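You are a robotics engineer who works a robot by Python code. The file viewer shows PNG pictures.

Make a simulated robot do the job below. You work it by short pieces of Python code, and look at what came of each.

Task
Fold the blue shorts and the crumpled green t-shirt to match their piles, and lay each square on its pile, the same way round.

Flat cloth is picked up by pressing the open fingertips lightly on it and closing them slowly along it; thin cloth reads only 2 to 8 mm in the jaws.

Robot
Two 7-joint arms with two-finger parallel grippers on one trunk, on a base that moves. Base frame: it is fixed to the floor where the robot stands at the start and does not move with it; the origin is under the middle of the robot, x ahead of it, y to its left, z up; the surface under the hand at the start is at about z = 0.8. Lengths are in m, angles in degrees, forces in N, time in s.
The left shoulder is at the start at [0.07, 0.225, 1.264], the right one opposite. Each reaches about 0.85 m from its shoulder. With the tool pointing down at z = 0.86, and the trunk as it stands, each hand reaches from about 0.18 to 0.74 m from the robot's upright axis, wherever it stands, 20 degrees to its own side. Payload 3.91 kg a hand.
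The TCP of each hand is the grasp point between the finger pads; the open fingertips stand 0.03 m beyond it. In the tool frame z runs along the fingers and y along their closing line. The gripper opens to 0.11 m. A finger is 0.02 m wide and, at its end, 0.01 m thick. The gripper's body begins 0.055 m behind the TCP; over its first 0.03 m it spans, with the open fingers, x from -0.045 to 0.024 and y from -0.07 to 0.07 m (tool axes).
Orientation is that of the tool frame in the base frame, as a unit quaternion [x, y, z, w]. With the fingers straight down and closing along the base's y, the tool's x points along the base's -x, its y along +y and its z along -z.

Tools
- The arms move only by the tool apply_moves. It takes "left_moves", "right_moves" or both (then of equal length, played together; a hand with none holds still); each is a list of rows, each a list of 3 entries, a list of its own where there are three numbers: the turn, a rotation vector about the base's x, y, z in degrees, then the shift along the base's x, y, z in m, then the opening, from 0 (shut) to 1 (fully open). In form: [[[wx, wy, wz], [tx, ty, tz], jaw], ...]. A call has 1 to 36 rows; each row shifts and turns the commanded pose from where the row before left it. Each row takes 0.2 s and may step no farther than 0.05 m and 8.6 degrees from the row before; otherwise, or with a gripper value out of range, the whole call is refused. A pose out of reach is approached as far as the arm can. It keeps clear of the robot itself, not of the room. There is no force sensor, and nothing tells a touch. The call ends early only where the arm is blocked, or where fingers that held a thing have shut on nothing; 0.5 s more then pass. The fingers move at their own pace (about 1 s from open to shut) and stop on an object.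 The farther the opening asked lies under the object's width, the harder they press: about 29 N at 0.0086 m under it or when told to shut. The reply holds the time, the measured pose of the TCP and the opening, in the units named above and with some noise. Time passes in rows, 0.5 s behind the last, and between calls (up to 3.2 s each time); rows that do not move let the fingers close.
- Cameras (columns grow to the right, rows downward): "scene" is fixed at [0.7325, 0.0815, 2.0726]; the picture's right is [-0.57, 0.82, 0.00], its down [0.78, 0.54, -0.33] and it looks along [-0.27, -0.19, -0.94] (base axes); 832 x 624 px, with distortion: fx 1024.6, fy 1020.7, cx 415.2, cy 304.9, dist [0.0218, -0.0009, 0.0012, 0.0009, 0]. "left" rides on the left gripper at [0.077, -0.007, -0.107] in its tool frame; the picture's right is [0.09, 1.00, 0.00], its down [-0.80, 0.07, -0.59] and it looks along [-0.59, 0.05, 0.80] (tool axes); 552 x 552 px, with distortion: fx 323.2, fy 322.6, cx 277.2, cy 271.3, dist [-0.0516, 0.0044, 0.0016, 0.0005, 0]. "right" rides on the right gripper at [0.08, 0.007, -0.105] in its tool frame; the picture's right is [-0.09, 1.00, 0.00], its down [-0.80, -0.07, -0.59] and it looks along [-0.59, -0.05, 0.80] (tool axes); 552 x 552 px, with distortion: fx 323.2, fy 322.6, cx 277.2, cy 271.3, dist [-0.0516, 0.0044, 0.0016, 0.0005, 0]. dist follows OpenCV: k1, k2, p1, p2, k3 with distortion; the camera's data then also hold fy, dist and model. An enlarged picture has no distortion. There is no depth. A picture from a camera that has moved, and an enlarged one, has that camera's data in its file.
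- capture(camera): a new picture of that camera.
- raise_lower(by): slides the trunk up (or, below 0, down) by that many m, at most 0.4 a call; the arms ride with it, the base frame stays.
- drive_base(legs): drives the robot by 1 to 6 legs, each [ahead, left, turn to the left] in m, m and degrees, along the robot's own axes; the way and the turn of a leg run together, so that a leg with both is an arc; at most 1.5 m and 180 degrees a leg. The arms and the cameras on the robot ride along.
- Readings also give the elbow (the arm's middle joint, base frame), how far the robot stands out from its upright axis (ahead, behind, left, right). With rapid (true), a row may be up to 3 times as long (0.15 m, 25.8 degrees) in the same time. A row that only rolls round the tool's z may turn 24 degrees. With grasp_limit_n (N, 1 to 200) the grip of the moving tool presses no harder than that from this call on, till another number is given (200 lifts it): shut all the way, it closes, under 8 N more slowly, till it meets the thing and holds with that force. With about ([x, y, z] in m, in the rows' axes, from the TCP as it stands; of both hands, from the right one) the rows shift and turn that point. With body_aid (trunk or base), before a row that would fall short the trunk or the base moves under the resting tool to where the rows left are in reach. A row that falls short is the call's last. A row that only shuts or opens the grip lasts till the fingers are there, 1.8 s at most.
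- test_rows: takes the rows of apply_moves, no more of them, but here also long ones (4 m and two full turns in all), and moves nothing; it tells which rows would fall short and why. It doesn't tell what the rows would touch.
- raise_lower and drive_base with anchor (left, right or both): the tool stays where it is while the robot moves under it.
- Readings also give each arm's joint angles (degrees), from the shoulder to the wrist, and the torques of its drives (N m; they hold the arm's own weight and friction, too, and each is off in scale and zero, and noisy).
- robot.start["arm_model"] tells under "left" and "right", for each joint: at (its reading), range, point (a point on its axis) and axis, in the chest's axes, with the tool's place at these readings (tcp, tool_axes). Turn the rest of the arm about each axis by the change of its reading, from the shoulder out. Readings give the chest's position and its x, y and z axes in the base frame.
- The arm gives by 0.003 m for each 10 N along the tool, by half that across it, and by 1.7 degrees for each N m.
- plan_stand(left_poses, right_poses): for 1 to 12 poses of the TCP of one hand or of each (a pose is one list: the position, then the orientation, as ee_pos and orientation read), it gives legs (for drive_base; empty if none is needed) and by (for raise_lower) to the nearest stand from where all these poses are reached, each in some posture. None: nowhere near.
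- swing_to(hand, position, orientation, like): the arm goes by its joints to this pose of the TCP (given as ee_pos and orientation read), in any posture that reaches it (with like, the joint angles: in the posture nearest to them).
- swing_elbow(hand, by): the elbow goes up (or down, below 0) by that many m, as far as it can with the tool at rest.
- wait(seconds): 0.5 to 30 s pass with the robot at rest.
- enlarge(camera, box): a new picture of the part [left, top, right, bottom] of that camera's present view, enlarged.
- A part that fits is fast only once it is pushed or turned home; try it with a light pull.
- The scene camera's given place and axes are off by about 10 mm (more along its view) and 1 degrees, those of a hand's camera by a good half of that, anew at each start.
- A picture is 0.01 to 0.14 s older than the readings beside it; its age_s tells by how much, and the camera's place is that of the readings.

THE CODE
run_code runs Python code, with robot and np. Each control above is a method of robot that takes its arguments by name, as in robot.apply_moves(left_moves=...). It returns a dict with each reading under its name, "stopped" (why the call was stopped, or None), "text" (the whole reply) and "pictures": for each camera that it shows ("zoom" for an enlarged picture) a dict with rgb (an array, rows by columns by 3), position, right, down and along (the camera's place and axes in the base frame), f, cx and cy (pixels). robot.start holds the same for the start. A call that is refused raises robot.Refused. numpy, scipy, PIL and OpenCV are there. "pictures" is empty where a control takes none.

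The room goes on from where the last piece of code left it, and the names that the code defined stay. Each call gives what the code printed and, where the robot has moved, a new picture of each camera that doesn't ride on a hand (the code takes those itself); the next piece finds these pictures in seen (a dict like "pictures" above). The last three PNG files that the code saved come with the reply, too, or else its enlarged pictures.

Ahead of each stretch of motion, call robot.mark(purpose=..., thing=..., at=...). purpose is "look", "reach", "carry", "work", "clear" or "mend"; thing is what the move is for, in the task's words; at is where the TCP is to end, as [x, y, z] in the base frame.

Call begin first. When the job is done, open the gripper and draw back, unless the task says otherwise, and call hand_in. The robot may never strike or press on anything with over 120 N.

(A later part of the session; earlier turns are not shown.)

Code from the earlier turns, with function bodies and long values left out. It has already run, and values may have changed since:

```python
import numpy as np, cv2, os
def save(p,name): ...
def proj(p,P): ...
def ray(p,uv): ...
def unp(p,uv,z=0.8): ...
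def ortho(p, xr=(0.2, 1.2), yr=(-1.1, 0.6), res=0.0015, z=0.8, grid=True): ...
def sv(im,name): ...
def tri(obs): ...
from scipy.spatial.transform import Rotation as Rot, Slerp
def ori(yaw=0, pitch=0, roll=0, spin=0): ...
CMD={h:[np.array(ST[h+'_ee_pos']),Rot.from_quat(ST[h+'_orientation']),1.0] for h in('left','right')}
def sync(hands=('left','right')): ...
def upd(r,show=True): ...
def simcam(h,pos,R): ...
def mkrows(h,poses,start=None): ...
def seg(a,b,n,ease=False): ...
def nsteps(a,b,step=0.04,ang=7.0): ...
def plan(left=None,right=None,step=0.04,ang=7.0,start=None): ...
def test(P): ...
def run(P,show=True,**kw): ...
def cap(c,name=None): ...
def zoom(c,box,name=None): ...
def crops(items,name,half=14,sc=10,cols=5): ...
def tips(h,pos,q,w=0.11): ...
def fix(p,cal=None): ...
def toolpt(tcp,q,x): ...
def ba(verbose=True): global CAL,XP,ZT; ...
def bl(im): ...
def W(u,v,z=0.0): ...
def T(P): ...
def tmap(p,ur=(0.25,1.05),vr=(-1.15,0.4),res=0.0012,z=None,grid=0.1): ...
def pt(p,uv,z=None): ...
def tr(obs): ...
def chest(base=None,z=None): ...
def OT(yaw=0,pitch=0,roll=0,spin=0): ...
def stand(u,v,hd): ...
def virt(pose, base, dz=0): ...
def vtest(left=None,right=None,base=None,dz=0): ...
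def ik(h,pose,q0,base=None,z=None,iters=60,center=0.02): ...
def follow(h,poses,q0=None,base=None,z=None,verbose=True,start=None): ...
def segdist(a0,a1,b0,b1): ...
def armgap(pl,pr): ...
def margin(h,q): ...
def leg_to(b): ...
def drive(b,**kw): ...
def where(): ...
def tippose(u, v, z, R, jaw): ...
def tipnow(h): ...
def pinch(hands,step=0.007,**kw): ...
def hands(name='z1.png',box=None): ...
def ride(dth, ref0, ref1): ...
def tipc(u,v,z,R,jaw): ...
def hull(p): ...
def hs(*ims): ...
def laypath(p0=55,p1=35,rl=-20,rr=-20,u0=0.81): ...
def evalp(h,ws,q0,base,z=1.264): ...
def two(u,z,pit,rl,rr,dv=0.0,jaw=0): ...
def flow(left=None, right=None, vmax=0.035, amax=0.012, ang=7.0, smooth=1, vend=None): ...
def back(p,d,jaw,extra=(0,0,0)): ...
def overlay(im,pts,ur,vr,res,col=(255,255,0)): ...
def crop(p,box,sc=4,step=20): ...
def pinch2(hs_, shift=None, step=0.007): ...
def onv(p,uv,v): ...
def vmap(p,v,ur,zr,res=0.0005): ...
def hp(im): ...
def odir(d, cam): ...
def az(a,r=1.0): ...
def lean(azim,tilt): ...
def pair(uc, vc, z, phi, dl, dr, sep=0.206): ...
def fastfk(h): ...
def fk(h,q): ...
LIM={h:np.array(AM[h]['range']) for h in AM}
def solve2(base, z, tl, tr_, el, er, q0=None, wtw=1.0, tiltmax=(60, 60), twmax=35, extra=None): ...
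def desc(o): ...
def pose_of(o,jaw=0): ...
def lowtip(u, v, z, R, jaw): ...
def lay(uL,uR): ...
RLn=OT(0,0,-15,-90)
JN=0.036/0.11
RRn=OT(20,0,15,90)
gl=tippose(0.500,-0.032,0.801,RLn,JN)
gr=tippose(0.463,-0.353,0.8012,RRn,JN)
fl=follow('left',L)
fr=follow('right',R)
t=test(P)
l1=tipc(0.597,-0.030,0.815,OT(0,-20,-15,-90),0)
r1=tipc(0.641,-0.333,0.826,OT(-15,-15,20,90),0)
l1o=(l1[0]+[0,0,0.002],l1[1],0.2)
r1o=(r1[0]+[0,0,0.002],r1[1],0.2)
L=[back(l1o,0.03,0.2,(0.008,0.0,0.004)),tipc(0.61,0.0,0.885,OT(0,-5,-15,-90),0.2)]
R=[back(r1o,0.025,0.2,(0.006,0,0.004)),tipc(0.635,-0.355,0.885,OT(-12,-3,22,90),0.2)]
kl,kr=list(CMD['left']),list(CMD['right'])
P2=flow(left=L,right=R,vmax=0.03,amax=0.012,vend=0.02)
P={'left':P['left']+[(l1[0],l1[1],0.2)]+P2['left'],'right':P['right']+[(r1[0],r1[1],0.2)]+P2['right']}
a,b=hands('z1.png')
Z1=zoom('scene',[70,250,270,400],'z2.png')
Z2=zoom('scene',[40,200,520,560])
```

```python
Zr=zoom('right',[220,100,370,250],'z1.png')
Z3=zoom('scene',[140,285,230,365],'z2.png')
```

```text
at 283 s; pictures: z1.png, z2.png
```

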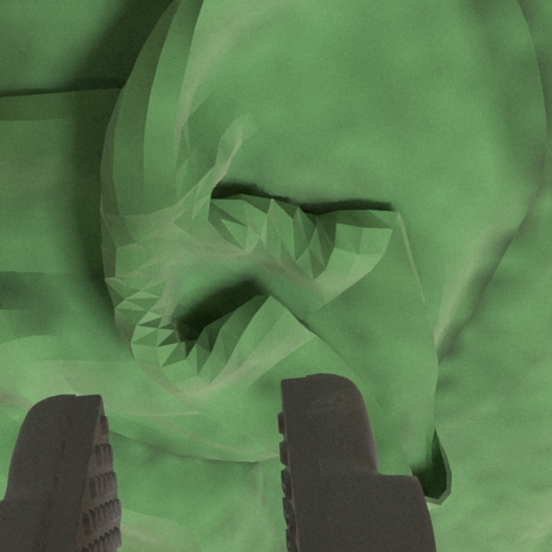

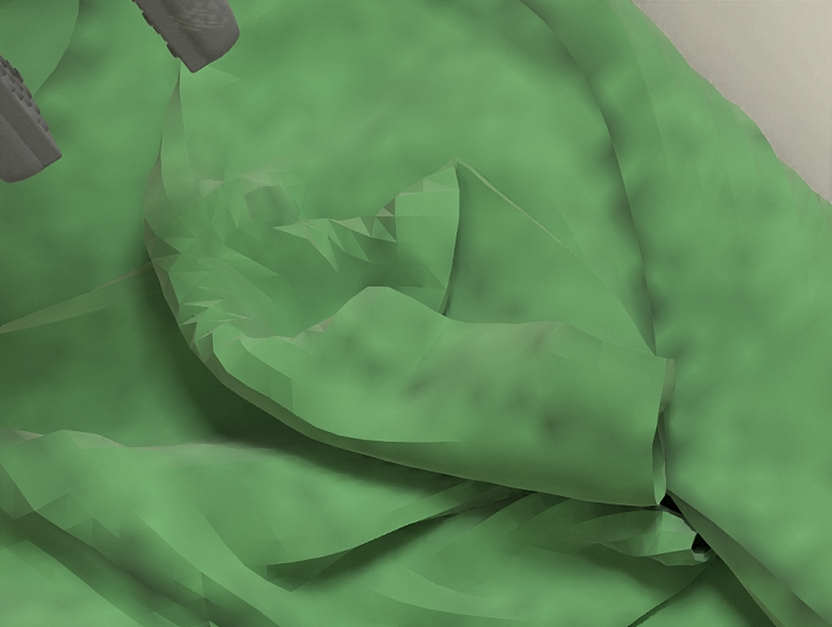

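```python
for nm,p,q in [('c1',(458,161),(397,212)),('c2',(375,287),(270,296)),('lower',(672,358),(437,430)),('rim',(205,362),(135,360)),('rim2',(146,218),(103,190))]:
    print(nm,tr([(Z3,p),(Zr,q)]))
Z1b=zoom('scene',[60,300,200,410]); 
print('far tent',tr([(Z1,(205,342)),(b,(163,129))]), tr([(Z1,(24,386)),(b,(72,143))]),tr([(Z1,(432,23)),(b,(372,10))]))
```

```text
c1 (array([ 0.6007, -0.332 ,  0.8218]), [[4.9, -4.3], [-6.1, 1.3]])
c2 (array([ 0.626 , -0.3239,  0.8247]), [[3.0, -2.1], [-3.2, 0.5]])
lower (array([ 0.6007, -0.2777,  0.8277]), [[1.0, -0.9], [-1.0, 0.2]])
rim (array([ 0.6534, -0.329 ,  0.8363]), [[12.6, -6.8], [-12.5, 1.7]])
rim2 (array([ 0.6453, -0.3591,  0.8288]), [[0.3, -0.2], [-0.4, 0.0]])
far tent (array([ 0.6912, -0.3778,  0.8095]), [[-4.0, 1.0], [2.1, -0.0]]) (array([ 0.738 , -0.3985,  0.8259]), [[4.0, -0.1], [-2.4, -0.1]]) (array([ 0.5677, -0.4039,  0.817 ]), [[2.1, -2.7], [-2.4, 0.9]])
at 283 s; pictures: 543_zoom.png
```

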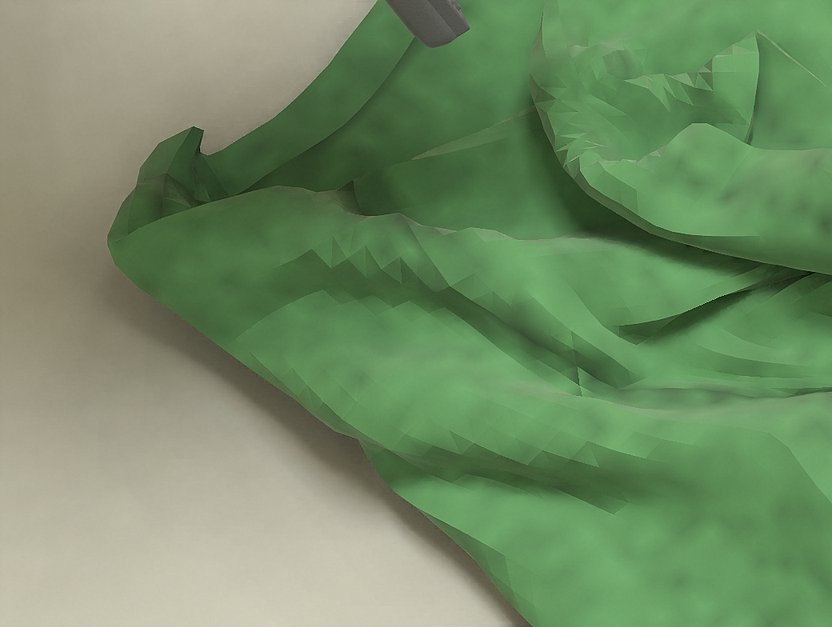

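```python
JX=0.04/0.11
UN,UF=0.583,0.708
def hp(v,z,roll,pn=22,pf=0,yn=0,yf=0,jaw=0,f=tipc): return f(UN,v,z,OT(yn,pn,roll,0),jaw),f(UF,v,z,OT(yf,pf,roll,180),jaw)
keys=[hp(-0.012,0.87,0,f=tippose),hp(-0.012,0.801,0,f=tippose),hp(-0.05,0.91,0),hp(-0.20,0.985,5),hp(-0.33,0.925,12),hp(-0.388,0.84,18),hp(-0.215,0.801,0,f=tippose)]
for bb in ((0.19,-0.36,35),(0.19,-0.40,42)):
    B=stand(*bb); print(bb)
    fl=follow('left',[k[0] for k in keys],base=B,z=1.265); fr=follow('right',[k[1] for k in keys],base=B,z=1.265)
    print([round(armgap(x[1],y[1]),3) for x,y in zip(fl,fr)])
    print(vtest([k[0] for k in keys],[k[1] for k in keys],B))
print([round(np.linalg.norm(hull(k[0])[:,None]-hull(k[1])[None],axis=-1).min(),3) for k in keys], [round(hull(k[0])[:,2].min(),3) for k in keys])
```

```text
(0.19, -0.36, 35)
   left [ 0.58 -0.01  0.9 ] err 0.000 0.0 worst 0.000 [  82.   33. -102.   97.  -55.  -19.  114.] elb [0.25 0.13 1.22] j5 [0.49 0.01 1.15]
   left [ 0.58 -0.01  0.83] err 0.000 0.0 worst 0.000 [  74.   31. -105.   90.  -46.  -21.  107.] elb [0.25 0.12 1.19] j5 [0.49 0.01 1.08]
   left [ 0.57 -0.05  0.94] err 0.000 0.0 worst 0.000 [ 83.  32. -97. 104. -63. -21. 122.] elb [0.25 0.13 1.23] j5 [ 0.49 -0.03  1.18]
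   left [ 0.57 -0.2   1.01] err 0.000 0.0 worst 0.000 [ 93.   4. -94. 106. -82. -20. 157.] elb [0.36 0.04 1.28] j5 [ 0.5  -0.22  1.26]
   left [ 0.57 -0.34  0.95] err 0.012 5.1 worst 0.029 [  88.  -21. -101.   91.  -82.  -26.  170.] elb [ 0.41 -0.08  1.25] j5 [ 0.5  -0.35  1.2 ]
   left [ 0.57 -0.4   0.87] err 0.000 0.1 worst 0.051 [ 28. -21. -84.  73. -20. -97.  72.] elb [ 0.3  -0.17  1.02] j5 [ 0.48 -0.39  1.04]
   left [ 0.58 -0.22  0.83] err 0.000 0.0 worst 0.000 [ 15.   4. -51.  94. -36. -76.  54.] elb [ 0.19 -0.08  0.98] j5 [ 0.46 -0.16  1.01]
   right [ 0.71 -0.01  0.9 ] err 0.000 0.0 worst 0.000 [  90.  -16. -144.   32.  -54.   44.    7.] elb [ 0.56 -0.26  1.25] j5 [ 0.66 -0.02  1.14]
   right [ 0.71 -0.01  0.83] err 0.009 1.4 worst 0.013 [  75.  -21. -145.   12.  -56.   42.   -1.] elb [ 0.53 -0.26  1.18] j5 [ 0.65 -0.02  1.08]
   right [ 0.71 -0.05  0.94] err 0.014 2.8 worst 0.023 [  83.  -21. -129.    4.  -82.   37.  -26.] elb [ 0.53 -0.25  1.22] j5 [ 0.69 -0.01  1.19]
   right [ 0.71 -0.2   1.01] err 0.159 11.0 worst 0.195 [  84.  -21. -145.    4.  -82.   47.  -25.] elb [ 0.53 -0.25  1.22] j5 [ 0.69 -0.02  1.19]
   right [ 0.71 -0.34  0.95] err 0.235 31.9 worst 0.342 [  72.  -21. -145.    4.  -82.   31.  -21.] elb [ 0.52 -0.26  1.16] j5 [ 0.67 -0.03  1.08]
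   right [ 0.71 -0.4   0.87] err 0.232 47.8 worst 0.391 [  61.  -21. -145.    4.  -82.   20.  -16.] elb [ 0.5  -0.27  1.12] j5 [ 0.63 -0.06  0.99]
   right [ 0.71 -0.22  0.83] err 0.075 20.6 worst 0.329 [  67.  -21. -145.    4.  -82.   34.  -22.] elb [ 0.51 -0.27  1.14] j5 [ 0.66 -0.04  1.04]
[np.float64(0.128), np.float64(0.122), np.float64(0.146), np.float64(0.047), np.float64(0.016), np.float64(0.116), np.float64(0.116)]
left hand would fall short: row 5, 6, 7 (row 5: the arm would meet the robot's body; short by 0.037 m and 2.0 degrees; another posture of the arm reaches the last pose; with body_aid the robot looks for a place from which the rows are in reach)
right hand would fall short: row 2 (row 2: joint 3 at its end (1 is at the shoulder); short by 0.042 m and 0.0 degrees; another posture of the arm reaches the last pose; with body_aid the robot looks for a place from which the rows are in reach)
(0.19, -0.4, 42)
   left [ 0.58 -0.01  0.9 ] err 0.000 0.0 worst 0.000 [  82.   26. -101.   87.  -54.  -13.  105.] elb [0.22 0.08 1.22] j5 [0.49 0.   1.15]
   left [ 0.58 -0.01  0.83] err 0.000 0.0 worst 0.000 [  75.   23. -104.   79.  -46.  -15.   99.] elb [0.23 0.07 1.19] j5 [0.48 0.01 1.08]
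   left [ 0.57 -0.05  0.94] err 0.000 0.0 worst 0.000 [ 83.  26. -97.  94. -61. -16. 113.] elb [0.22 0.08 1.23] j5 [ 0.48 -0.03  1.18]
   left [ 0.57 -0.2   1.01] err 0.000 0.0 worst 0.000 [ 91.   3. -91. 101. -80. -20. 145.] elb [0.32 0.01 1.27] j5 [ 0.49 -0.21  1.26]
   left [ 0.57 -0.34  0.95] err 0.008 3.8 worst 0.020 [ 84. -21. -99.  88. -82. -30. 159.] elb [ 0.38 -0.1   1.23] j5 [ 0.5  -0.35  1.2 ]
   left [ 0.57 -0.4   0.87] err 0.000 0.0 worst 0.042 [ 28. -21. -83.  74. -34. -95.  78.] elb [ 0.27 -0.19  1.03] j5 [ 0.48 -0.38  1.04]
   left [ 0.58 -0.22  0.83] err 0.000 0.0 worst 0.000 [ 23.   2. -53.  87. -50. -70.  64.] elb [ 0.19 -0.1   0.99] j5 [ 0.47 -0.15  1.02]
   right [ 0.71 -0.01  0.9 ] err 0.000 0.1 worst 0.000 [  88.  -13. -145.   26.  -56.   46.    7.] elb [ 0.55 -0.27  1.24] j5 [ 0.65 -0.02  1.14]
   right [ 0.71 -0.01  0.83] err 0.011 1.8 worst 0.017 [  79.  -13. -145.   22.  -50.   42.    9.] elb [ 0.55 -0.27  1.2 ] j5 [ 0.65 -0.03  1.08]
   right [ 0.71 -0.05  0.94] err 0.000 0.0 worst 0.000 [  97.    2. -126.   48.  -66.   29.    3.] elb [ 0.61 -0.31  1.29] j5 [ 0.67 -0.05  1.2 ]
   right [ 0.71 -0.2   1.01] err 0.000 0.0 worst 0.000 [ 112.   41. -119.   97.  -69.   14.    8.] elb [ 0.68 -0.5   1.35] j5 [ 0.69 -0.23  1.28]
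   right [ 0.71 -0.34  0.95] err 0.000 0.0 worst 0.000 [ 111.   73. -125.  116.  -62.    0.   -7.] elb [ 0.66 -0.66  1.29] j5 [ 0.71 -0.39  1.21]
   right [ 0.71 -0.4   0.87] err 0.000 0.0 worst 0.000 [  99.   85. -130.  114.  -44.   -4.  -25.] elb [ 0.62 -0.71  1.26] j5 [ 0.71 -0.48  1.12]
   right [ 0.71 -0.22  0.83] err 0.000 0.0 worst 0.000 [  88.   33. -121.   82.  -58.    3.    2.] elb [ 0.69 -0.46  1.25] j5 [ 0.7  -0.22  1.1 ]
[np.float64(0.128), np.float64(0.12), np.float64(0.136), np.float64(0.136), np.float64(0.138), np.float64(0.136), np.float64(0.128)]
left hand would fall short: row 5, 6, 7 (row 5: the arm would meet the robot's body; short by 0.037 m and 2.0 degrees; another posture of the arm reaches the last pose; with body_aid the robot looks for a place from which the rows are in reach)
right hand would fall short: row 2 (row 2: joint 3 at its end (1 is at the shoulder); short by 0.058 m and 0.0 degrees; another posture of the arm reaches the last pose; with body_aid the robot looks for a place from which the rows are in reach)
[np.float64(0.063), np.float64(0.063), np.float64(0.071), np.float64(0.069), np.float64(0.065), np.float64(0.062), np.float64(0.063)] [np.float64(0.943), np.float64(0.874), np.float64(0.98), np.float64(1.049), np.float64(0.98), np.float64(0.886), np.float64(0.874)]
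at 283 s; pictures: scene
```

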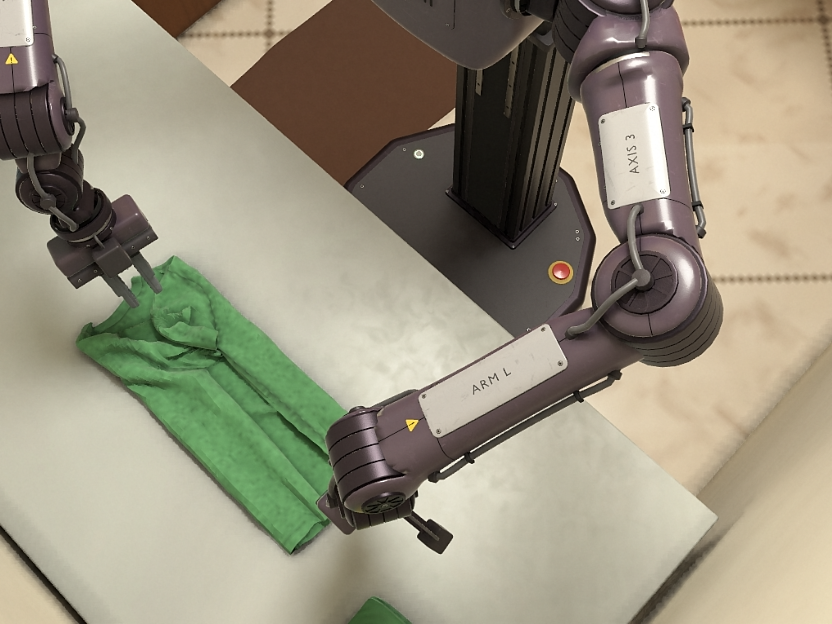

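```python
def margin(h,q):
    lo,hi=LIM[h][:,0].copy(),LIM[h][:,1].copy(); lo[3]=15; hi[1]=85
    return np.minimum(q-lo,hi-q).min()
import itertools,time
res=[]; t0=time.time()
for (vb,hd),(pn,pf),(yn,yf) in itertools.product([(-0.27,25),(-0.32,25),(-0.30,35),(-0.35,35),(-0.33,45),(-0.38,45)],[(22,0),(32,10)],[(0,0),(-15,15)]):
    B=stand(0.19,vb,hd); kw=dict(pn=pn,pf=pf,yn=yn,yf=yf)
    keys=[hp(-0.012,0.801,0,f=tippose,**kw),hp(-0.07,0.935,3,**kw),hp(-0.128,0.84,15,pn=pn,pf=pf,yn=0,yf=0)]
    ql=np.array([80,30,-103,92,-50,-20,110.]); qr=np.array([88,20,-121,70,-58,10,2.])
    fl=follow('left',[k[0] for k in keys],base=B,z=1.265,q0=ql,verbose=False); fr=follow('right',[k[1] for k in keys],base=B,z=1.265,q0=qr,verbose=False)
    ml=[margin('left',x[0]) for x in fl]; mr=[margin('right',x[0]) for x in fr]
    res.append((min(ml+mr),vb,hd,pn,pf,yn,yf,np.round(ml),np.round(mr),max(T(x[1][3])[1] for x in fl).round(2)))
for r in sorted(res,key=lambda r:-r[0])[:12]: print(r)
print(time.time()-t0)
```

```text
(np.float64(18.3167491693509), -0.33, 45, 32, 10, -15, 15, array([39., 32., 21.]), array([22., 18., 25.]), np.float64(0.15))
(np.float64(18.02865494107793), -0.38, 45, 32, 10, -15, 15, array([40., 35., 28.]), array([20., 18., 28.]), np.float64(0.11))
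(np.float64(13.883360067875543), -0.33, 45, 32, 10, 0, 0, array([40., 23., 21.]), array([24., 14., 26.]), np.float64(0.13))
(np.float64(13.501487199272916), -0.38, 45, 32, 10, 0, 0, array([41., 28., 28.]), array([21., 14., 28.]), np.float64(0.1))
(np.float64(12.586954664955925), -0.33, 45, 22, 0, -15, 15, array([38., 20., 13.]), array([22., 17., 29.]), np.float64(0.12))
(np.float64(12.495960891357313), -0.33, 45, 22, 0, 0, 0, array([36., 13., 12.]), array([24., 15., 29.]), np.float64(0.12))
(np.float64(11.853820879117542), -0.38, 45, 22, 0, -15, 15, array([39., 23., 17.]), array([12., 14., 34.]), np.float64(0.09))
(np.float64(11.41444334436149), -0.35, 35, 32, 10, -15, 15, array([38., 30., 18.]), array([11., 18., 30.]), np.float64(0.15))
(np.float64(10.218215064846646), -0.3, 35, 32, 10, 0, 0, array([39., 17., 10.]), array([23., 15., 27.]), np.float64(0.18))
(np.float64(10.120310687130058), -0.3, 35, 32, 10, -15, 15, array([38., 29., 10.]), array([22., 19., 27.]), np.float64(0.19))
(np.float64(9.165651232336874), -0.38, 45, 22, 0, 0, 0, array([38., 17., 17.]), array([ 9., 11., 33.]), np.float64(0.08))
(np.float64(6.697916185551232), -0.35, 35, 32, 10, 0, 0, array([39., 24., 18.]), array([ 7., 13., 32.]), np.float64(0.14))
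0.4185483455657959
at 283 s; pictures: none, as the robot has not moved
```

```python
sc=cap('scene')
for z in (0.15,0.2,0.25,0.3,0.35):
    p1=pt(sc,[(489,272),(424,217)],z)[:,:2]-[0.161,-0.301]; p2=pt(sc,[(513,247),(452,195),(558,207)],z)[:,:2]-[0.097,-0.303]
    print(z,p1.round(3).tolist(),p2.round(3).tolist())
B=stand(0.19,-0.35,45); kw=dict(pn=32,pf=10,yn=-8,yf=10)
keys=[hp(-0.012,0.87,0,f=tippose,**kw),hp(-0.012,0.801,0,f=tippose,**kw),hp(-0.07,0.935,3,**kw),hp(-0.128,0.84,15,pn=32,pf=10)]
Rz=Rot.from_euler('z',0); 
pre=[virt(k,B) for k in keys[0]]; print([T(p[0]).round(3) for p in pre])
Rk=OT(-20,20,0,180)
S=[tipc(0.590,-0.335,0.862,Rk,0.16),tipc(0.583,-0.328,0.8215,Rk,0.16),tipc(0.615,-0.324,0.823,Rk,0.16),tipc(0.65,-0.318,0.830,Rk,0.16),tipc(0.69,-0.312,0.831,Rk,0.16)]
fr=follow('right',S+[pre[1]]); fl=follow('left',[pre[0]]); print(armgap(fl[-1][1],fr[-1][1]))
print(vtest([k[0] for k in keys],[k[1] for k in keys],B))
```

```text
0.15 [[-0.089, 0.067], [-0.086, -0.114]] [[-0.099, 0.067], [-0.099, -0.105], [-0.231, 0.073]]
0.2 [[-0.072, 0.078], [-0.07, -0.098]] [[-0.081, 0.078], [-0.08, -0.089], [-0.209, 0.085]]
0.25 [[-0.055, 0.09], [-0.053, -0.082]] [[-0.062, 0.09], [-0.062, -0.073], [-0.187, 0.096]]
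0.3 [[-0.039, 0.101], [-0.037, -0.066]] [[-0.044, 0.101], [-0.043, -0.057], [-0.165, 0.107]]
0.35 [[-0.022, 0.112], [-0.02, -0.05]] [[-0.025, 0.113], [-0.025, -0.041], [-0.143, 0.118]]
[array([ 0.609, -0.33 ,  0.9  ]), array([ 0.706, -0.427,  0.901])]
   right [ 0.58 -0.33  0.89] err 0.000 0.0 worst 0.000 [ 101.    4. -128.   95.  -59.  -10.   20.] elb [ 0.46 -0.53  1.31] j5 [ 0.51 -0.3   1.14]
   right [ 0.57 -0.32  0.85] err 0.000 0.0 worst 0.000 [  96.    2. -130.   90.  -57.  -14.   20.] elb [ 0.47 -0.51  1.28] j5 [ 0.51 -0.29  1.1 ]
   right [ 0.61 -0.32  0.85] err 0.000 0.0 worst 0.000 [  95.    1. -129.   83.  -56.  -11.   15.] elb [ 0.47 -0.51  1.28] j5 [ 0.53 -0.29  1.1 ]
   right [ 0.64 -0.31  0.86] err 0.000 0.0 worst 0.000 [  94.   -1. -128.   75.  -56.   -7.    9.] elb [ 0.47 -0.5   1.27] j5 [ 0.56 -0.29  1.11]
   right [ 0.68 -0.31  0.86] err 0.000 0.0 worst 0.000 [  91.   -5. -129.   63.  -56.   -2.    3.] elb [ 0.46 -0.48  1.26] j5 [ 0.6  -0.28  1.11]
   right [ 0.71 -0.43  0.9 ] err 0.000 0.0 worst 0.000 [  95.   11. -125.   63.  -61.    9.   -0.] elb [ 0.46 -0.56  1.28] j5 [ 0.66 -0.39  1.16]
   left [ 0.61 -0.33  0.9 ] err 0.000 0.0 worst 0.000 [  77.   26. -100.   94.  -42.  -18.   95.] elb [0.43 0.04 1.2 ] j5 [ 0.54 -0.21  1.12]
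0.13501362097780695
every row is in reach
at 283 s; pictures: scene
```

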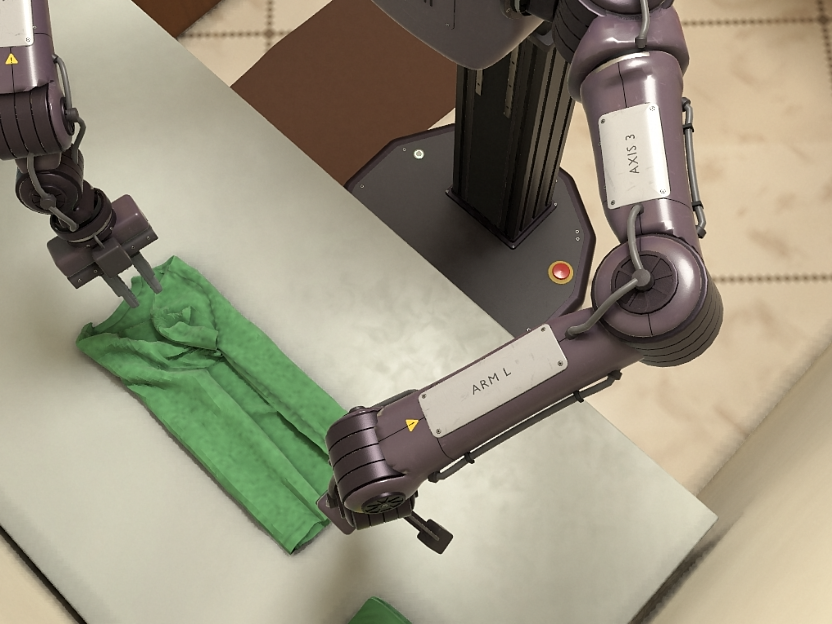

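```python
Rk=OT(5,14,0,180); jk=0.018/0.11
S1=[tipc(0.595,-0.335,0.868,Rk,jk),tipc(0.582,-0.322,0.845,Rk,jk),tipc(0.583,-0.320,0.819,Rk,jk)]
S2=[tipc(0.615,-0.319,0.821,Rk,jk),tipc(0.650,-0.316,0.829,Rk,jk),tipc(0.688,-0.313,0.833,Rk,jk),tipc(0.706,-0.29,0.88,OT(10,10,0,180),JX)]
HL,HR=keys[0]; HL=(HL[0],HL[1],JX); HR=(HR[0],HR[1],JX)
P1=flow(right=S1,vmax=0.03,amax=0.014,vend=0.01,ang=8.2)
keep=list(CMD['right']); CMD['right']=list(S1[-1]); P2=flow(right=S2,vmax=0.022,amax=0.01,vend=0.015); CMD['right']=keep
PR=P1['right']+P2['right']; n=len(PR)
PL=seg(tuple(CMD['left']),HL,n,ease=True)
P={'left':PL,'right':PR}; print(n); t=test(P)
fl=follow('left',PL[3::4]); fr=follow('right',PR[3::4]); print([round(armgap(x[1],y[1]),3) for x,y in zip(fl,fr)])
if 'every row' in t['text']:
    robot.mark(purpose='work',thing='green t-shirt',at=S2[2][0].tolist())
    run(P); where()
    a,b=hands('z1.png')
    Z1=zoom('scene',[70,250,270,400],'z2.png')
```

```text
27
every row is in reach
   left [0.61 0.01 0.91] err 0.000 0.0 worst 0.000 [  95.   54. -116.   83.  -61.   20.   39.] elb [0.35 0.16 1.27] j5 [0.6  0.06 1.17]
   left [0.6  0.   0.91] err 0.000 0.0 worst 0.000 [  92.   60. -112.   90.  -57.   14.   52.] elb [0.33 0.18 1.26] j5 [0.57 0.07 1.16]
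   left [ 0.6  -0.    0.91] err 0.000 0.0 worst 0.000 [  88.   66. -109.   98.  -51.    5.   66.] elb [0.3  0.2  1.25] j5 [0.54 0.07 1.16]
   left [ 0.59 -0.    0.91] err 0.000 0.0 worst 0.000 [  85.   71. -107.  105.  -45.   -5.   80.] elb [0.28 0.21 1.25] j5 [0.5  0.07 1.15]
   left [ 0.58 -0.01  0.9 ] err 0.000 0.0 worst 0.000 [  81.   74. -106.  111.  -40.  -15.   93.] elb [0.26 0.21 1.24] j5 [0.48 0.06 1.14]
   left [ 0.58 -0.01  0.9 ] err 0.000 0.0 worst 0.000 [  79.   75. -105.  115.  -37.  -24.  104.] elb [0.26 0.21 1.24] j5 [0.46 0.05 1.13]
   right [ 0.62 -0.36  0.91] err 0.000 0.0 worst 0.000 [  93.   26. -115.   84.  -52.   13.   50.] elb [ 0.44 -0.63  1.27] j5 [ 0.61 -0.42  1.16]
   right [ 0.61 -0.35  0.9 ] err 0.000 0.0 worst 0.000 [  98.   19. -121.   87.  -53.   10.   27.] elb [ 0.45 -0.6   1.3 ] j5 [ 0.59 -0.38  1.17]
   right [ 0.6  -0.34  0.9 ] err 0.000 0.0 worst 0.000 [ 102.   14. -126.   92.  -52.    2.    5.] elb [ 0.46 -0.58  1.31] j5 [ 0.55 -0.35  1.16]
   right [ 0.58 -0.32  0.87] err 0.000 0.0 worst 0.000 [ 100.    8. -130.   94.  -48.   -7.   -9.] elb [ 0.46 -0.55  1.3 ] j5 [ 0.52 -0.33  1.13]
   right [ 0.6  -0.32  0.85] err 0.000 0.0 worst 0.000 [  96.    6. -130.   87.  -47.   -6.  -13.] elb [ 0.47 -0.54  1.29] j5 [ 0.54 -0.33  1.11]
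   right [ 0.68 -0.31  0.87] err 0.000 0.0 worst 0.000 [  94.    1. -129.   67.  -49.    6.  -23.] elb [ 0.47 -0.51  1.27] j5 [ 0.61 -0.31  1.12]
[np.float64(0.366), np.float64(0.354), np.float64(0.342), np.float64(0.321), np.float64(0.314), np.float64(0.316)]
t 289.8 stopped None base [0.0446, -0.3148, -9.2] chest [0.0471, -0.3109, 1.2652]
  left [0.5655, -0.1072, 0.8992] [0.148, 0.95, -0.042, 0.272] w 0.0386 q [81.4, 74.8, -109.8, 116.8, -34.3, -28.5, 109.2] elb [0.287, 0.163, 1.244]
  right [0.6429, -0.4046, 0.9095] [0.996, 0.004, 0.085, 0.0] w 0.0405 q [95.2, -3.2, -124.4, 56.5, -56.4, 14.6, -34.1] elb [0.373, -0.561, 1.281]
left [ 0.5755 -0.0103  0.8992] cmd [ 0.5748 -0.0108  0.9002] w 0.0386 elb [0.26 0.21 1.24] tq [10.17, 0.86, 8.19, 1.45, 1.0, -0.05, -0.01]
right [ 0.7019 -0.2903  0.9095] cmd [ 0.7009 -0.2909  0.9095] w 0.0405 elb [ 0.46 -0.49  1.28] tq [18.53, 1.44, 5.59, -3.19, 0.14, -0.21, 0.11]
at 290 s; pictures: scene, z1.png, z2.png
```

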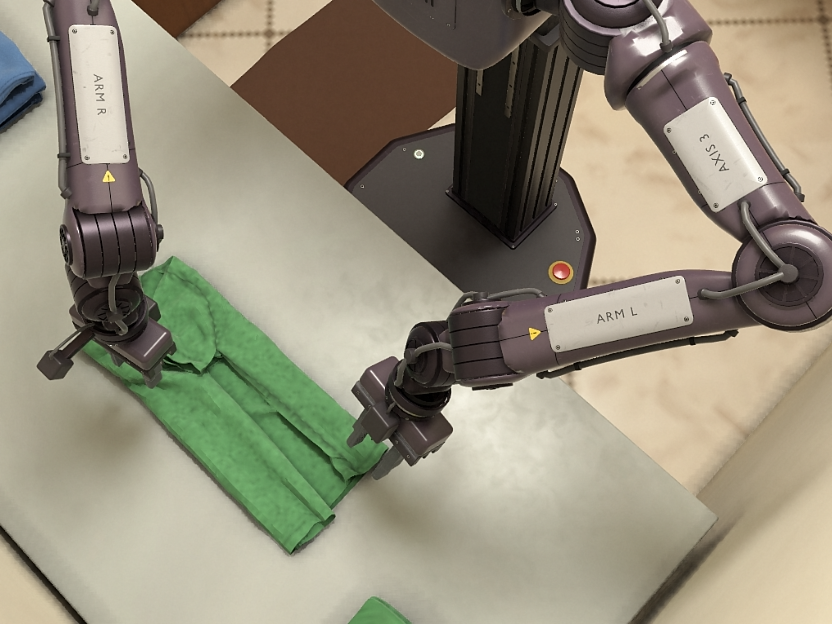

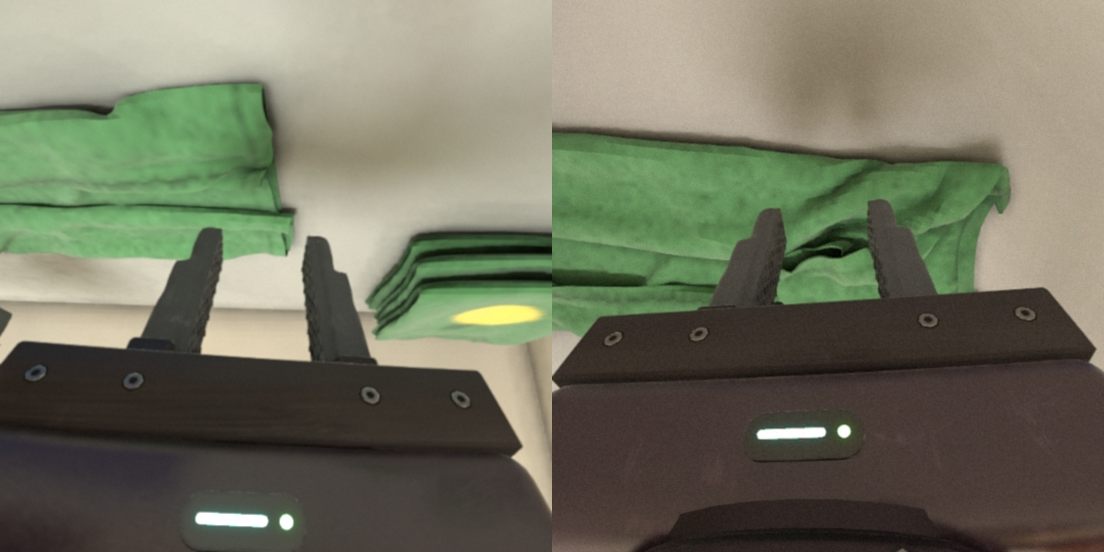

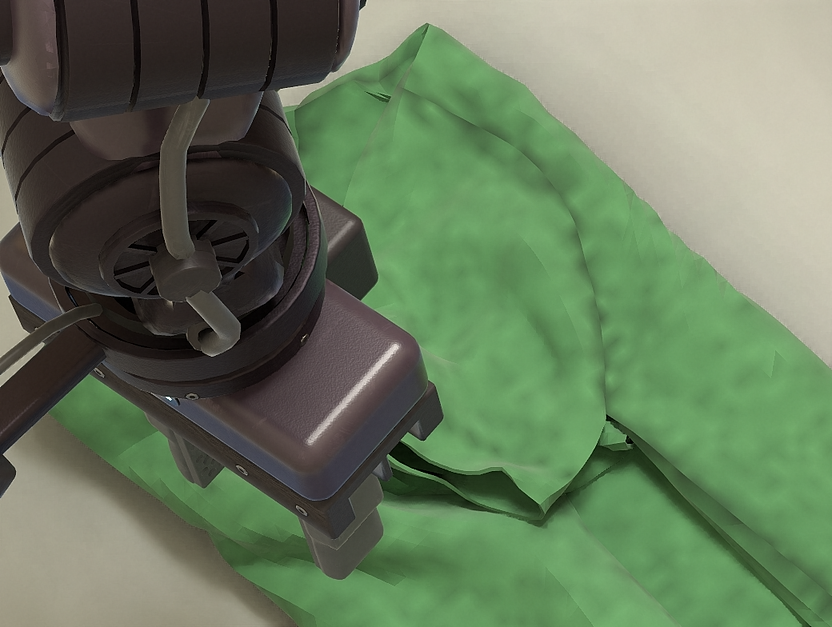

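```python
robot.mark(purpose='reach',thing='green t-shirt',at=HR[0].tolist())
r=drive(stand(0.19,-0.35,45),anchor='both')
CMD['left'][2]=JX; CMD['right'][2]=JX
if not r['stopped']:
    P=flow(left=[HL],right=[HR],vmax=0.045,amax=0.015); t=test(P)
    if 'every row' in t['text']:
        run(P); where()
        a,b=hands('z1.png')
        sv(hs(tmap(a,(0.52,0.78),(-0.12,0.06),0.0004,z=0.808,grid=0.02),tmap(b,(0.52,0.78),(-0.12,0.06),0.0004,z=0.808,grid=0.02)),'z2.png')
        Z2=zoom('scene',[40,200,400,470])
        sv(tmap(Z2,(0.50,0.80),(-0.46,-0.05),0.0005,z=0.812,grid=0.04),'z3.png')
```

```text
t 296.8 stopped None base [0.122, -0.3752, 35.2] chest [0.1296, -0.3733, 1.264]
  left [0.5651, -0.1068, 0.8999] [0.145, 0.951, -0.04, 0.27] w 0.0386 q [82.4, 25.2, -106.4, 95.5, -39.3, -16.6, 99.9] elb [0.213, 0.099, 1.221]
  right [0.6424, -0.4034, 0.9092] [0.996, 0.006, 0.088, -0.001] w 0.0405 q [111.3, 65.9, -134.8, 119.1, -62.5, -14.5, -6.8] elb [0.574, -0.661, 1.3]
stand [ 0.184 -0.349  0.   ] 44.9 out [0.55, 0.26, 0.4, 0.57]
every row is in reach
t 299.1 stopped None base [0.122, -0.3752, 35.2] chest [0.1296, -0.3713, 1.2619]
  left [0.5638, -0.1066, 0.9005] [0.149, 0.95, -0.045, 0.272] w 0.0386 q [82.5, 25.8, -106.2, 96.1, -39.1, -16.3, 99.6] elb [0.211, 0.101, 1.22]
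  right [0.699, -0.1294, 0.9017] [0.996, 0.001, 0.085, 0.003] w 0.0405 q [92.4, 13.9, -116.3, 63.1, -67.2, 3.4, -3.4] elb [0.584, -0.392, 1.266]
left [ 0.5737 -0.01    0.9005] cmd [ 0.5748 -0.0108  0.9002] w 0.0386 elb [0.19 0.14 1.22] tq [15.39, -0.14, 9.2, 0.5, 1.08, 0.03, -0.06]
right [ 0.7108 -0.0096  0.9017] cmd [ 0.7116 -0.0114  0.9011] w 0.0405 elb [ 0.64 -0.29  1.27] tq [18.18, 0.35, 6.8, -1.72, -0.1, -0.36, 0.12]
at 299 s; pictures: scene, z1.png, z2.png, z3.png
```

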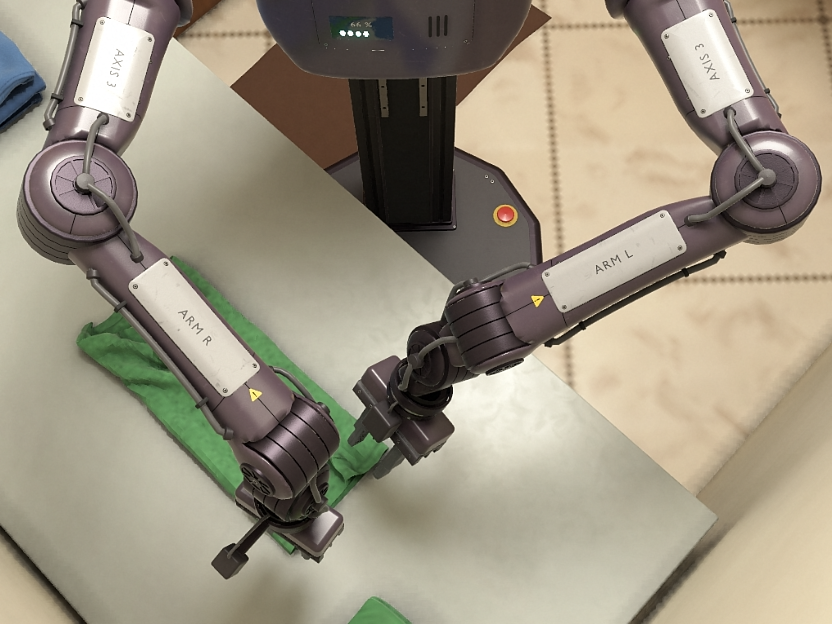

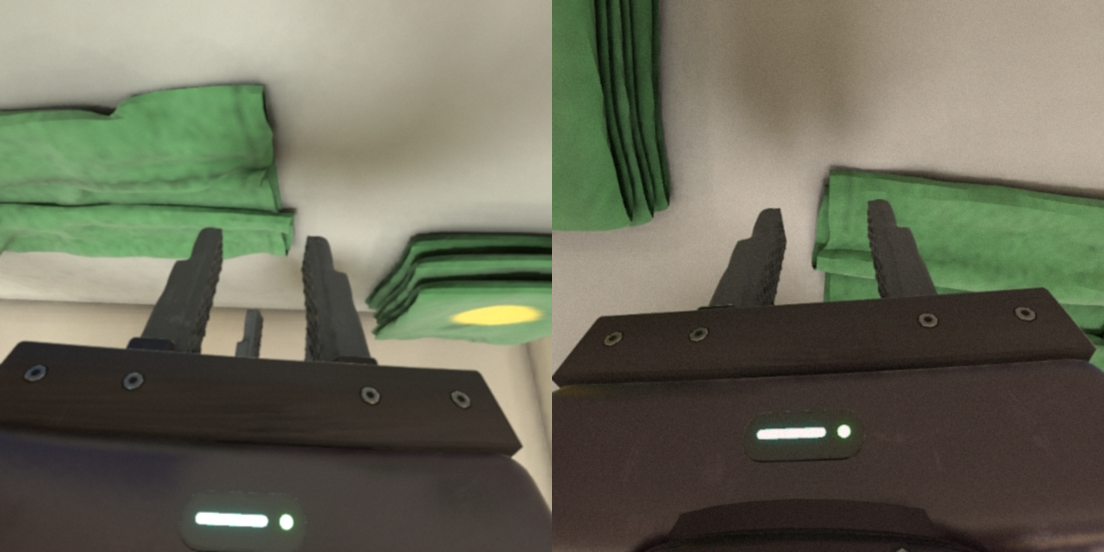

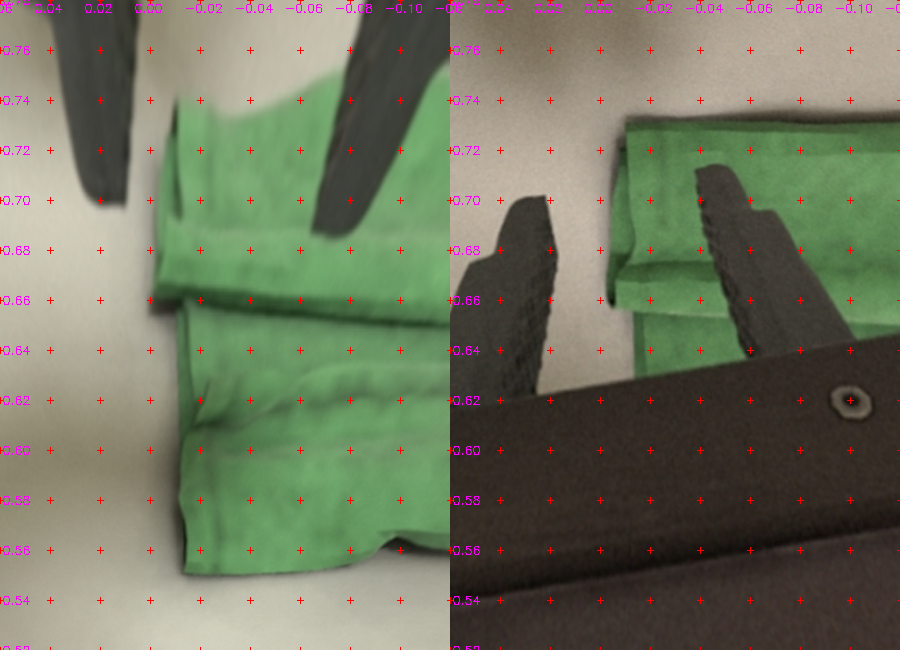

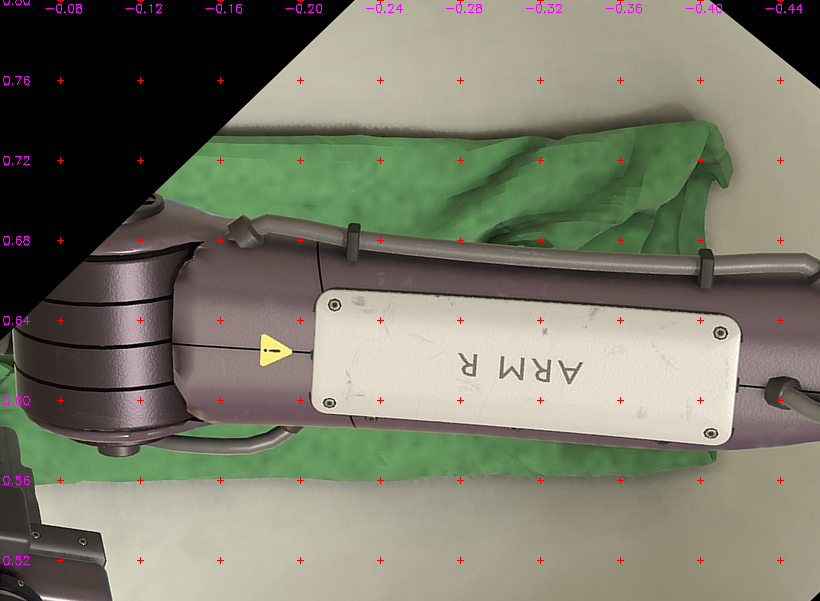

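```python
RN=OT(-5,32,0,0); RF=OT(6,10,0,180)
gl=tippose(0.574,-0.018,0.8012,RN,JX); gr=tippose(0.700,-0.015,0.8012,RF,JX)
P=flow(left=[(gl[0]+[0,0,0.025],RN,JX),gl],right=[(gr[0]+[0,0,0.025],RF,JX),gr],vmax=0.025,amax=0.012,vend=0.007)
t=test(P); print(hull(gl)[:,2].min())
if 'every row' in t['text']:
    robot.mark(purpose='reach',thing='green t-shirt',at=gl[0].tolist())
    run(P); print(tipnow('left'),tipnow('right'))
    hands('z1.png',[150,100,400,350])
    robot.mark(purpose='work',thing='green t-shirt',at=gl[0].tolist())
    pinch2(['left','right'],shift={'left':(0,-0.011,0),'right':(0,-0.011,0)}); where()
    hands('z2.png',[150,100,400,350])
```

```text
every row is in reach
0.8536832799650831
t 300.7 stopped None base [0.122, -0.3752, 35.2] chest [0.1281, -0.372, 1.2647]
  left [0.5545, -0.1118, 0.8341] [0.121, 0.953, -0.038, 0.276] w 0.0386 q [75.0, 23.4, -110.5, 90.7, -30.4, -20.6, 96.5] elb [0.214, 0.089, 1.185]
  right [0.6903, -0.1315, 0.8348] [0.996, -0.033, 0.088, 0.005] w 0.0407 q [84.5, 10.3, -118.9, 56.3, -61.6, 1.0, -0.6] elb [0.574, -0.377, 1.226]
[ 0.5738 -0.0175  0.8039] [ 0.699  -0.0137  0.8037]
left [ 0.5654 -0.0286  0.8343] cmd [ 0.5658 -0.0283  0.8314] w 0.0047 elb [0.2  0.12 1.18] tq [13.61, 0.05, 6.68, 0.87, 0.48, -0.19, -0.03]
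right [ 0.7027 -0.0243  0.8349] cmd [ 0.7036 -0.0256  0.8323] w 0.0049 elb [ 0.64 -0.28  1.23] tq [15.24, 0.06, 5.28, -0.79, -0.02, -0.07, 0.11]
at 307 s; pictures: scene, z1.png, z2.png
```

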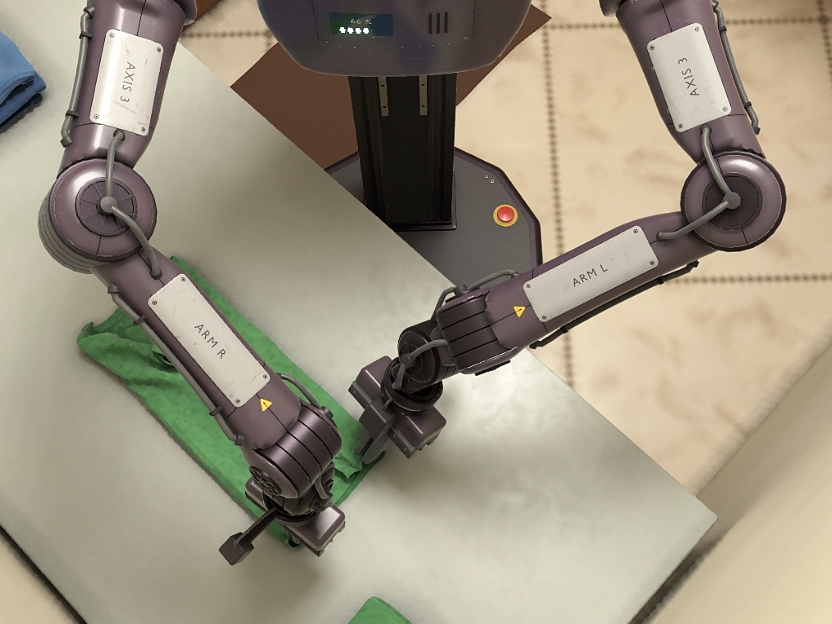

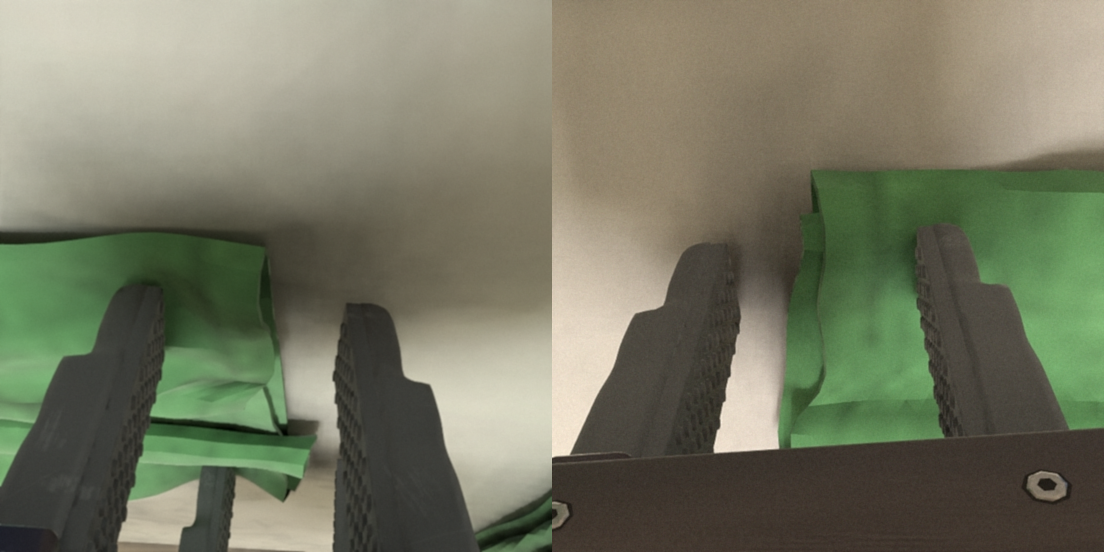

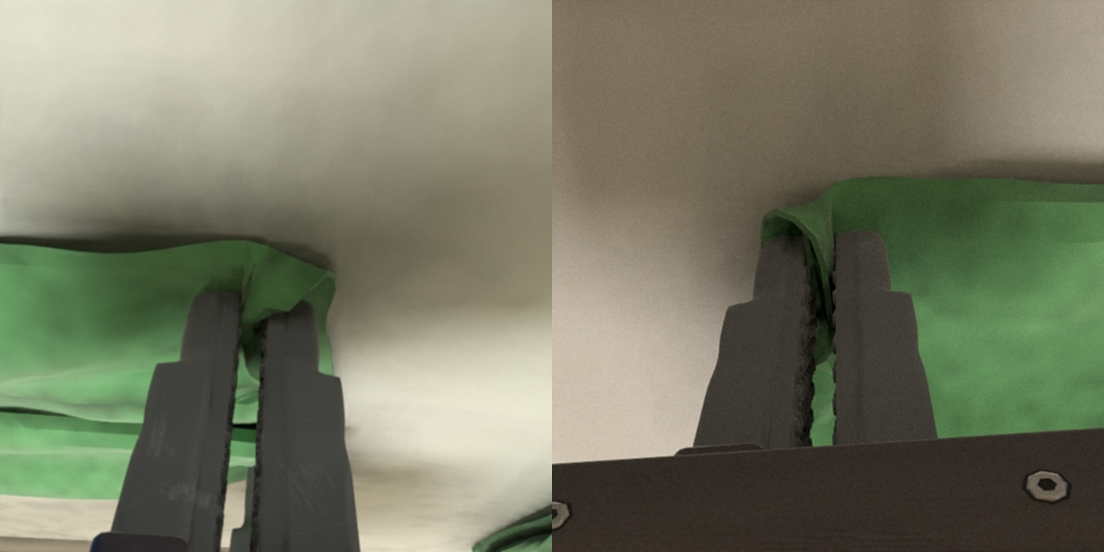

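```python
UN,UF=0.581,0.709
L=[tipc(UN,-0.031,0.85,RN,0),tipc(UN,-0.05,0.90,OT(-5,32,2,0),0)]
R=[tipc(UF,-0.027,0.85,RF,0),tipc(UF,-0.046,0.90,OT(6,10,2,180),0)]
P=flow(left=L,right=R,vmax=0.025,amax=0.01); t=test(P)
if 'every row' in t['text']:
    robot.mark(purpose='work',thing='green t-shirt',at=L[-1][0].tolist())
    run(P); where()
    a,b=hands('z1.png')
    Z1=zoom('scene',[220,400,420,570],'z2.png')
```

```text
every row is in reach
t 309.5 stopped None base [0.122, -0.3752, 35.2] chest [0.1297, -0.3717, 1.2635]
  left [0.5479, -0.143, 0.9249] [0.121, 0.954, -0.021, 0.274] w 0.0029 q [83.2, 23.5, -103.4, 103.2, -45.9, -25.1, 110.2] elb [0.221, 0.094, 1.226]
  right [0.6848, -0.1641, 0.9292] [0.996, -0.03, 0.088, -0.012] w 0.0044 q [96.8, 23.5, -115.0, 78.7, -68.2, 0.0, 4.6] elb [0.601, -0.4391, 1.289]
left [ 0.5642 -0.0485  0.9249] cmd [ 0.5651 -0.0497  0.9254] w 0.0029 elb [0.2  0.13 1.23] tq [14.7, 0.21, 9.28, 0.98, 1.02, -0.28, -0.09]
right [ 0.7027 -0.0462  0.9292] cmd [ 0.7039 -0.0476  0.9295] w 0.0044 elb [ 0.67 -0.33  1.29] tq [17.78, -0.11, 7.78, -1.78, -0.14, -0.34, 0.12]
at 310 s; pictures: scene, z1.png, z2.png
```

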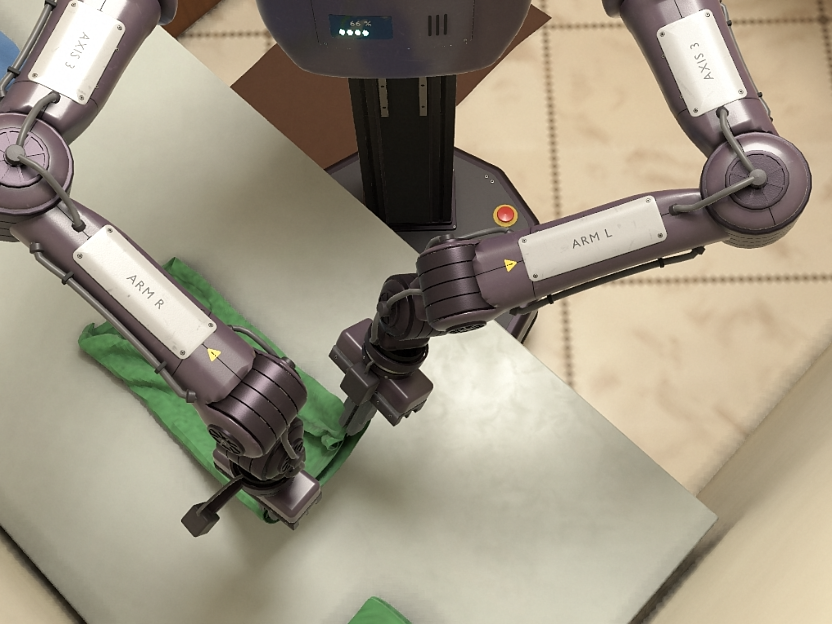

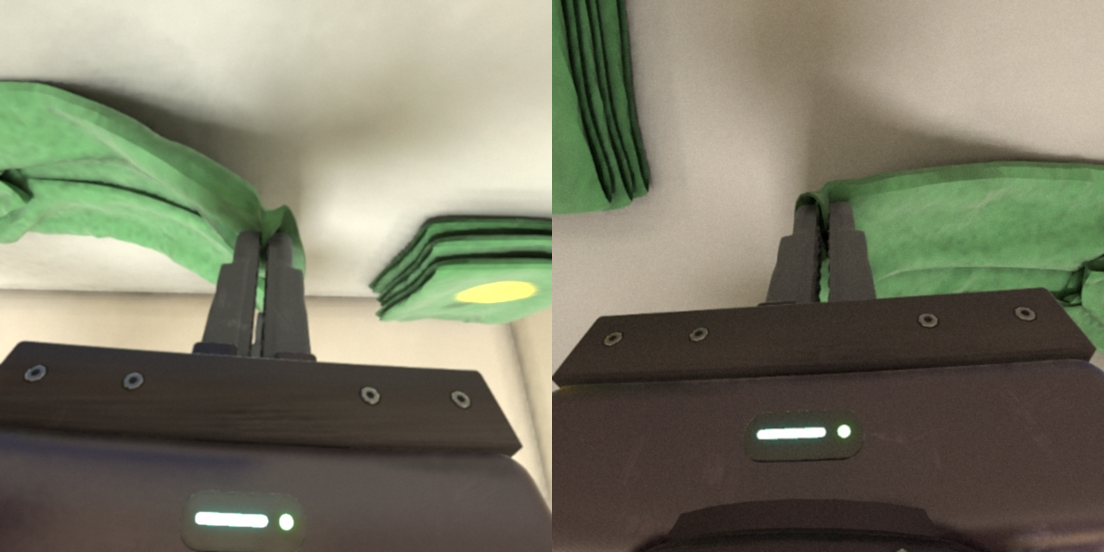

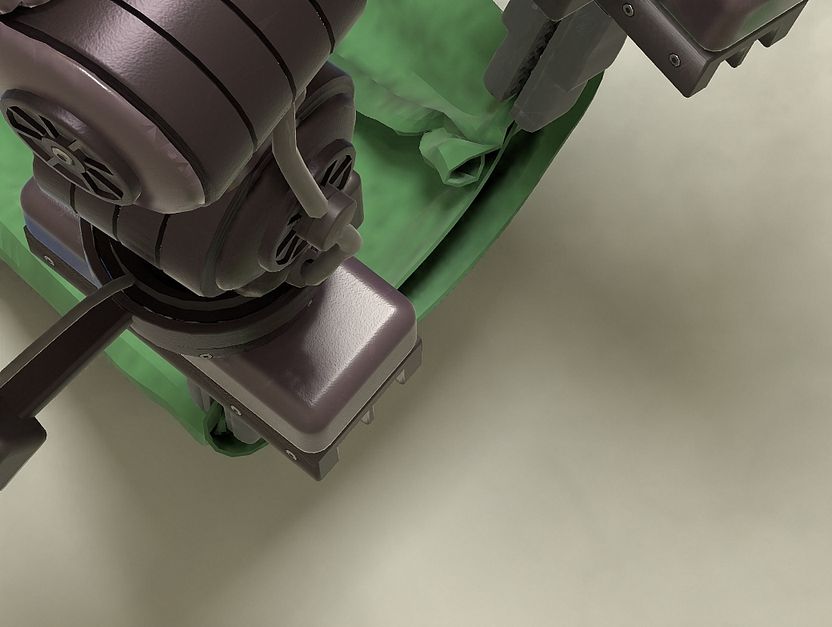

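```python
L=[tipc(UN,-0.078,0.932,OT(-5,32,5,0),0)]; R=[tipc(UF,-0.074,0.932,OT(6,10,5,180),0)]
P=flow(left=L,right=R,vmax=0.025,amax=0.012); t=test(P)
if 'every row' in t['text']:
    robot.mark(purpose='work',thing='green t-shirt',at=W(UN,-0.387,0.865).tolist())
    run(P,show=False)
    drive(stand(0.184,-0.349-0.245,44.9)); where(); print(tipnow('left'),tipnow('right'))
    a,b=hands('z1.png')
    sc=cap('scene'); sv(tmap(sc,(0.45,0.85),(-0.55,0.0),0.0007,z=0.81,grid=0.05),'z2.png')
```

```text
every row is in reach
t 313.9 stopped None base [0.0885, -0.6157, 35.3] chest [0.0927, -0.6137, 1.2635]
  left [0.5056, -0.4131, 0.9566] [0.109, 0.954, 0.008, 0.279] w 0.0029 q [85.4, 18.5, -99.9, 106.6, -55.5, -30.3, 121.1] elb [0.206, -0.162, 1.237]
  right [0.6435, -0.4336, 0.9614] [0.995, -0.027, 0.088, -0.042] w 0.0044 q [100.7, 33.1, -113.0, 90.3, -68.7, -1.8, 5.6] elb [0.571, -0.73, 1.304]
stand [ 0.191 -0.592  0.   ] 45.0 out [0.62, 0.26, 0.36, 0.45]
left [ 0.568  -0.3219  0.9566] cmd [ 0.568  -0.3219  0.9566] w 0.0029 elb [ 0.23 -0.12  1.24] tq [14.05, 0.28, 9.41, 0.06, 0.91, -0.15, -0.13]
right [ 0.7074 -0.3188  0.9614] cmd [ 0.7074 -0.3188  0.9614] w 0.0044 elb [ 0.69 -0.62  1.3 ] tq [15.96, -0.36, 8.17, -1.52, 0.12, -0.19, 0.08]
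[ 0.5765 -0.3199  0.9265] [ 0.7035 -0.3166  0.9304]
at 314 s; pictures: scene, z1.png, z2.png
```

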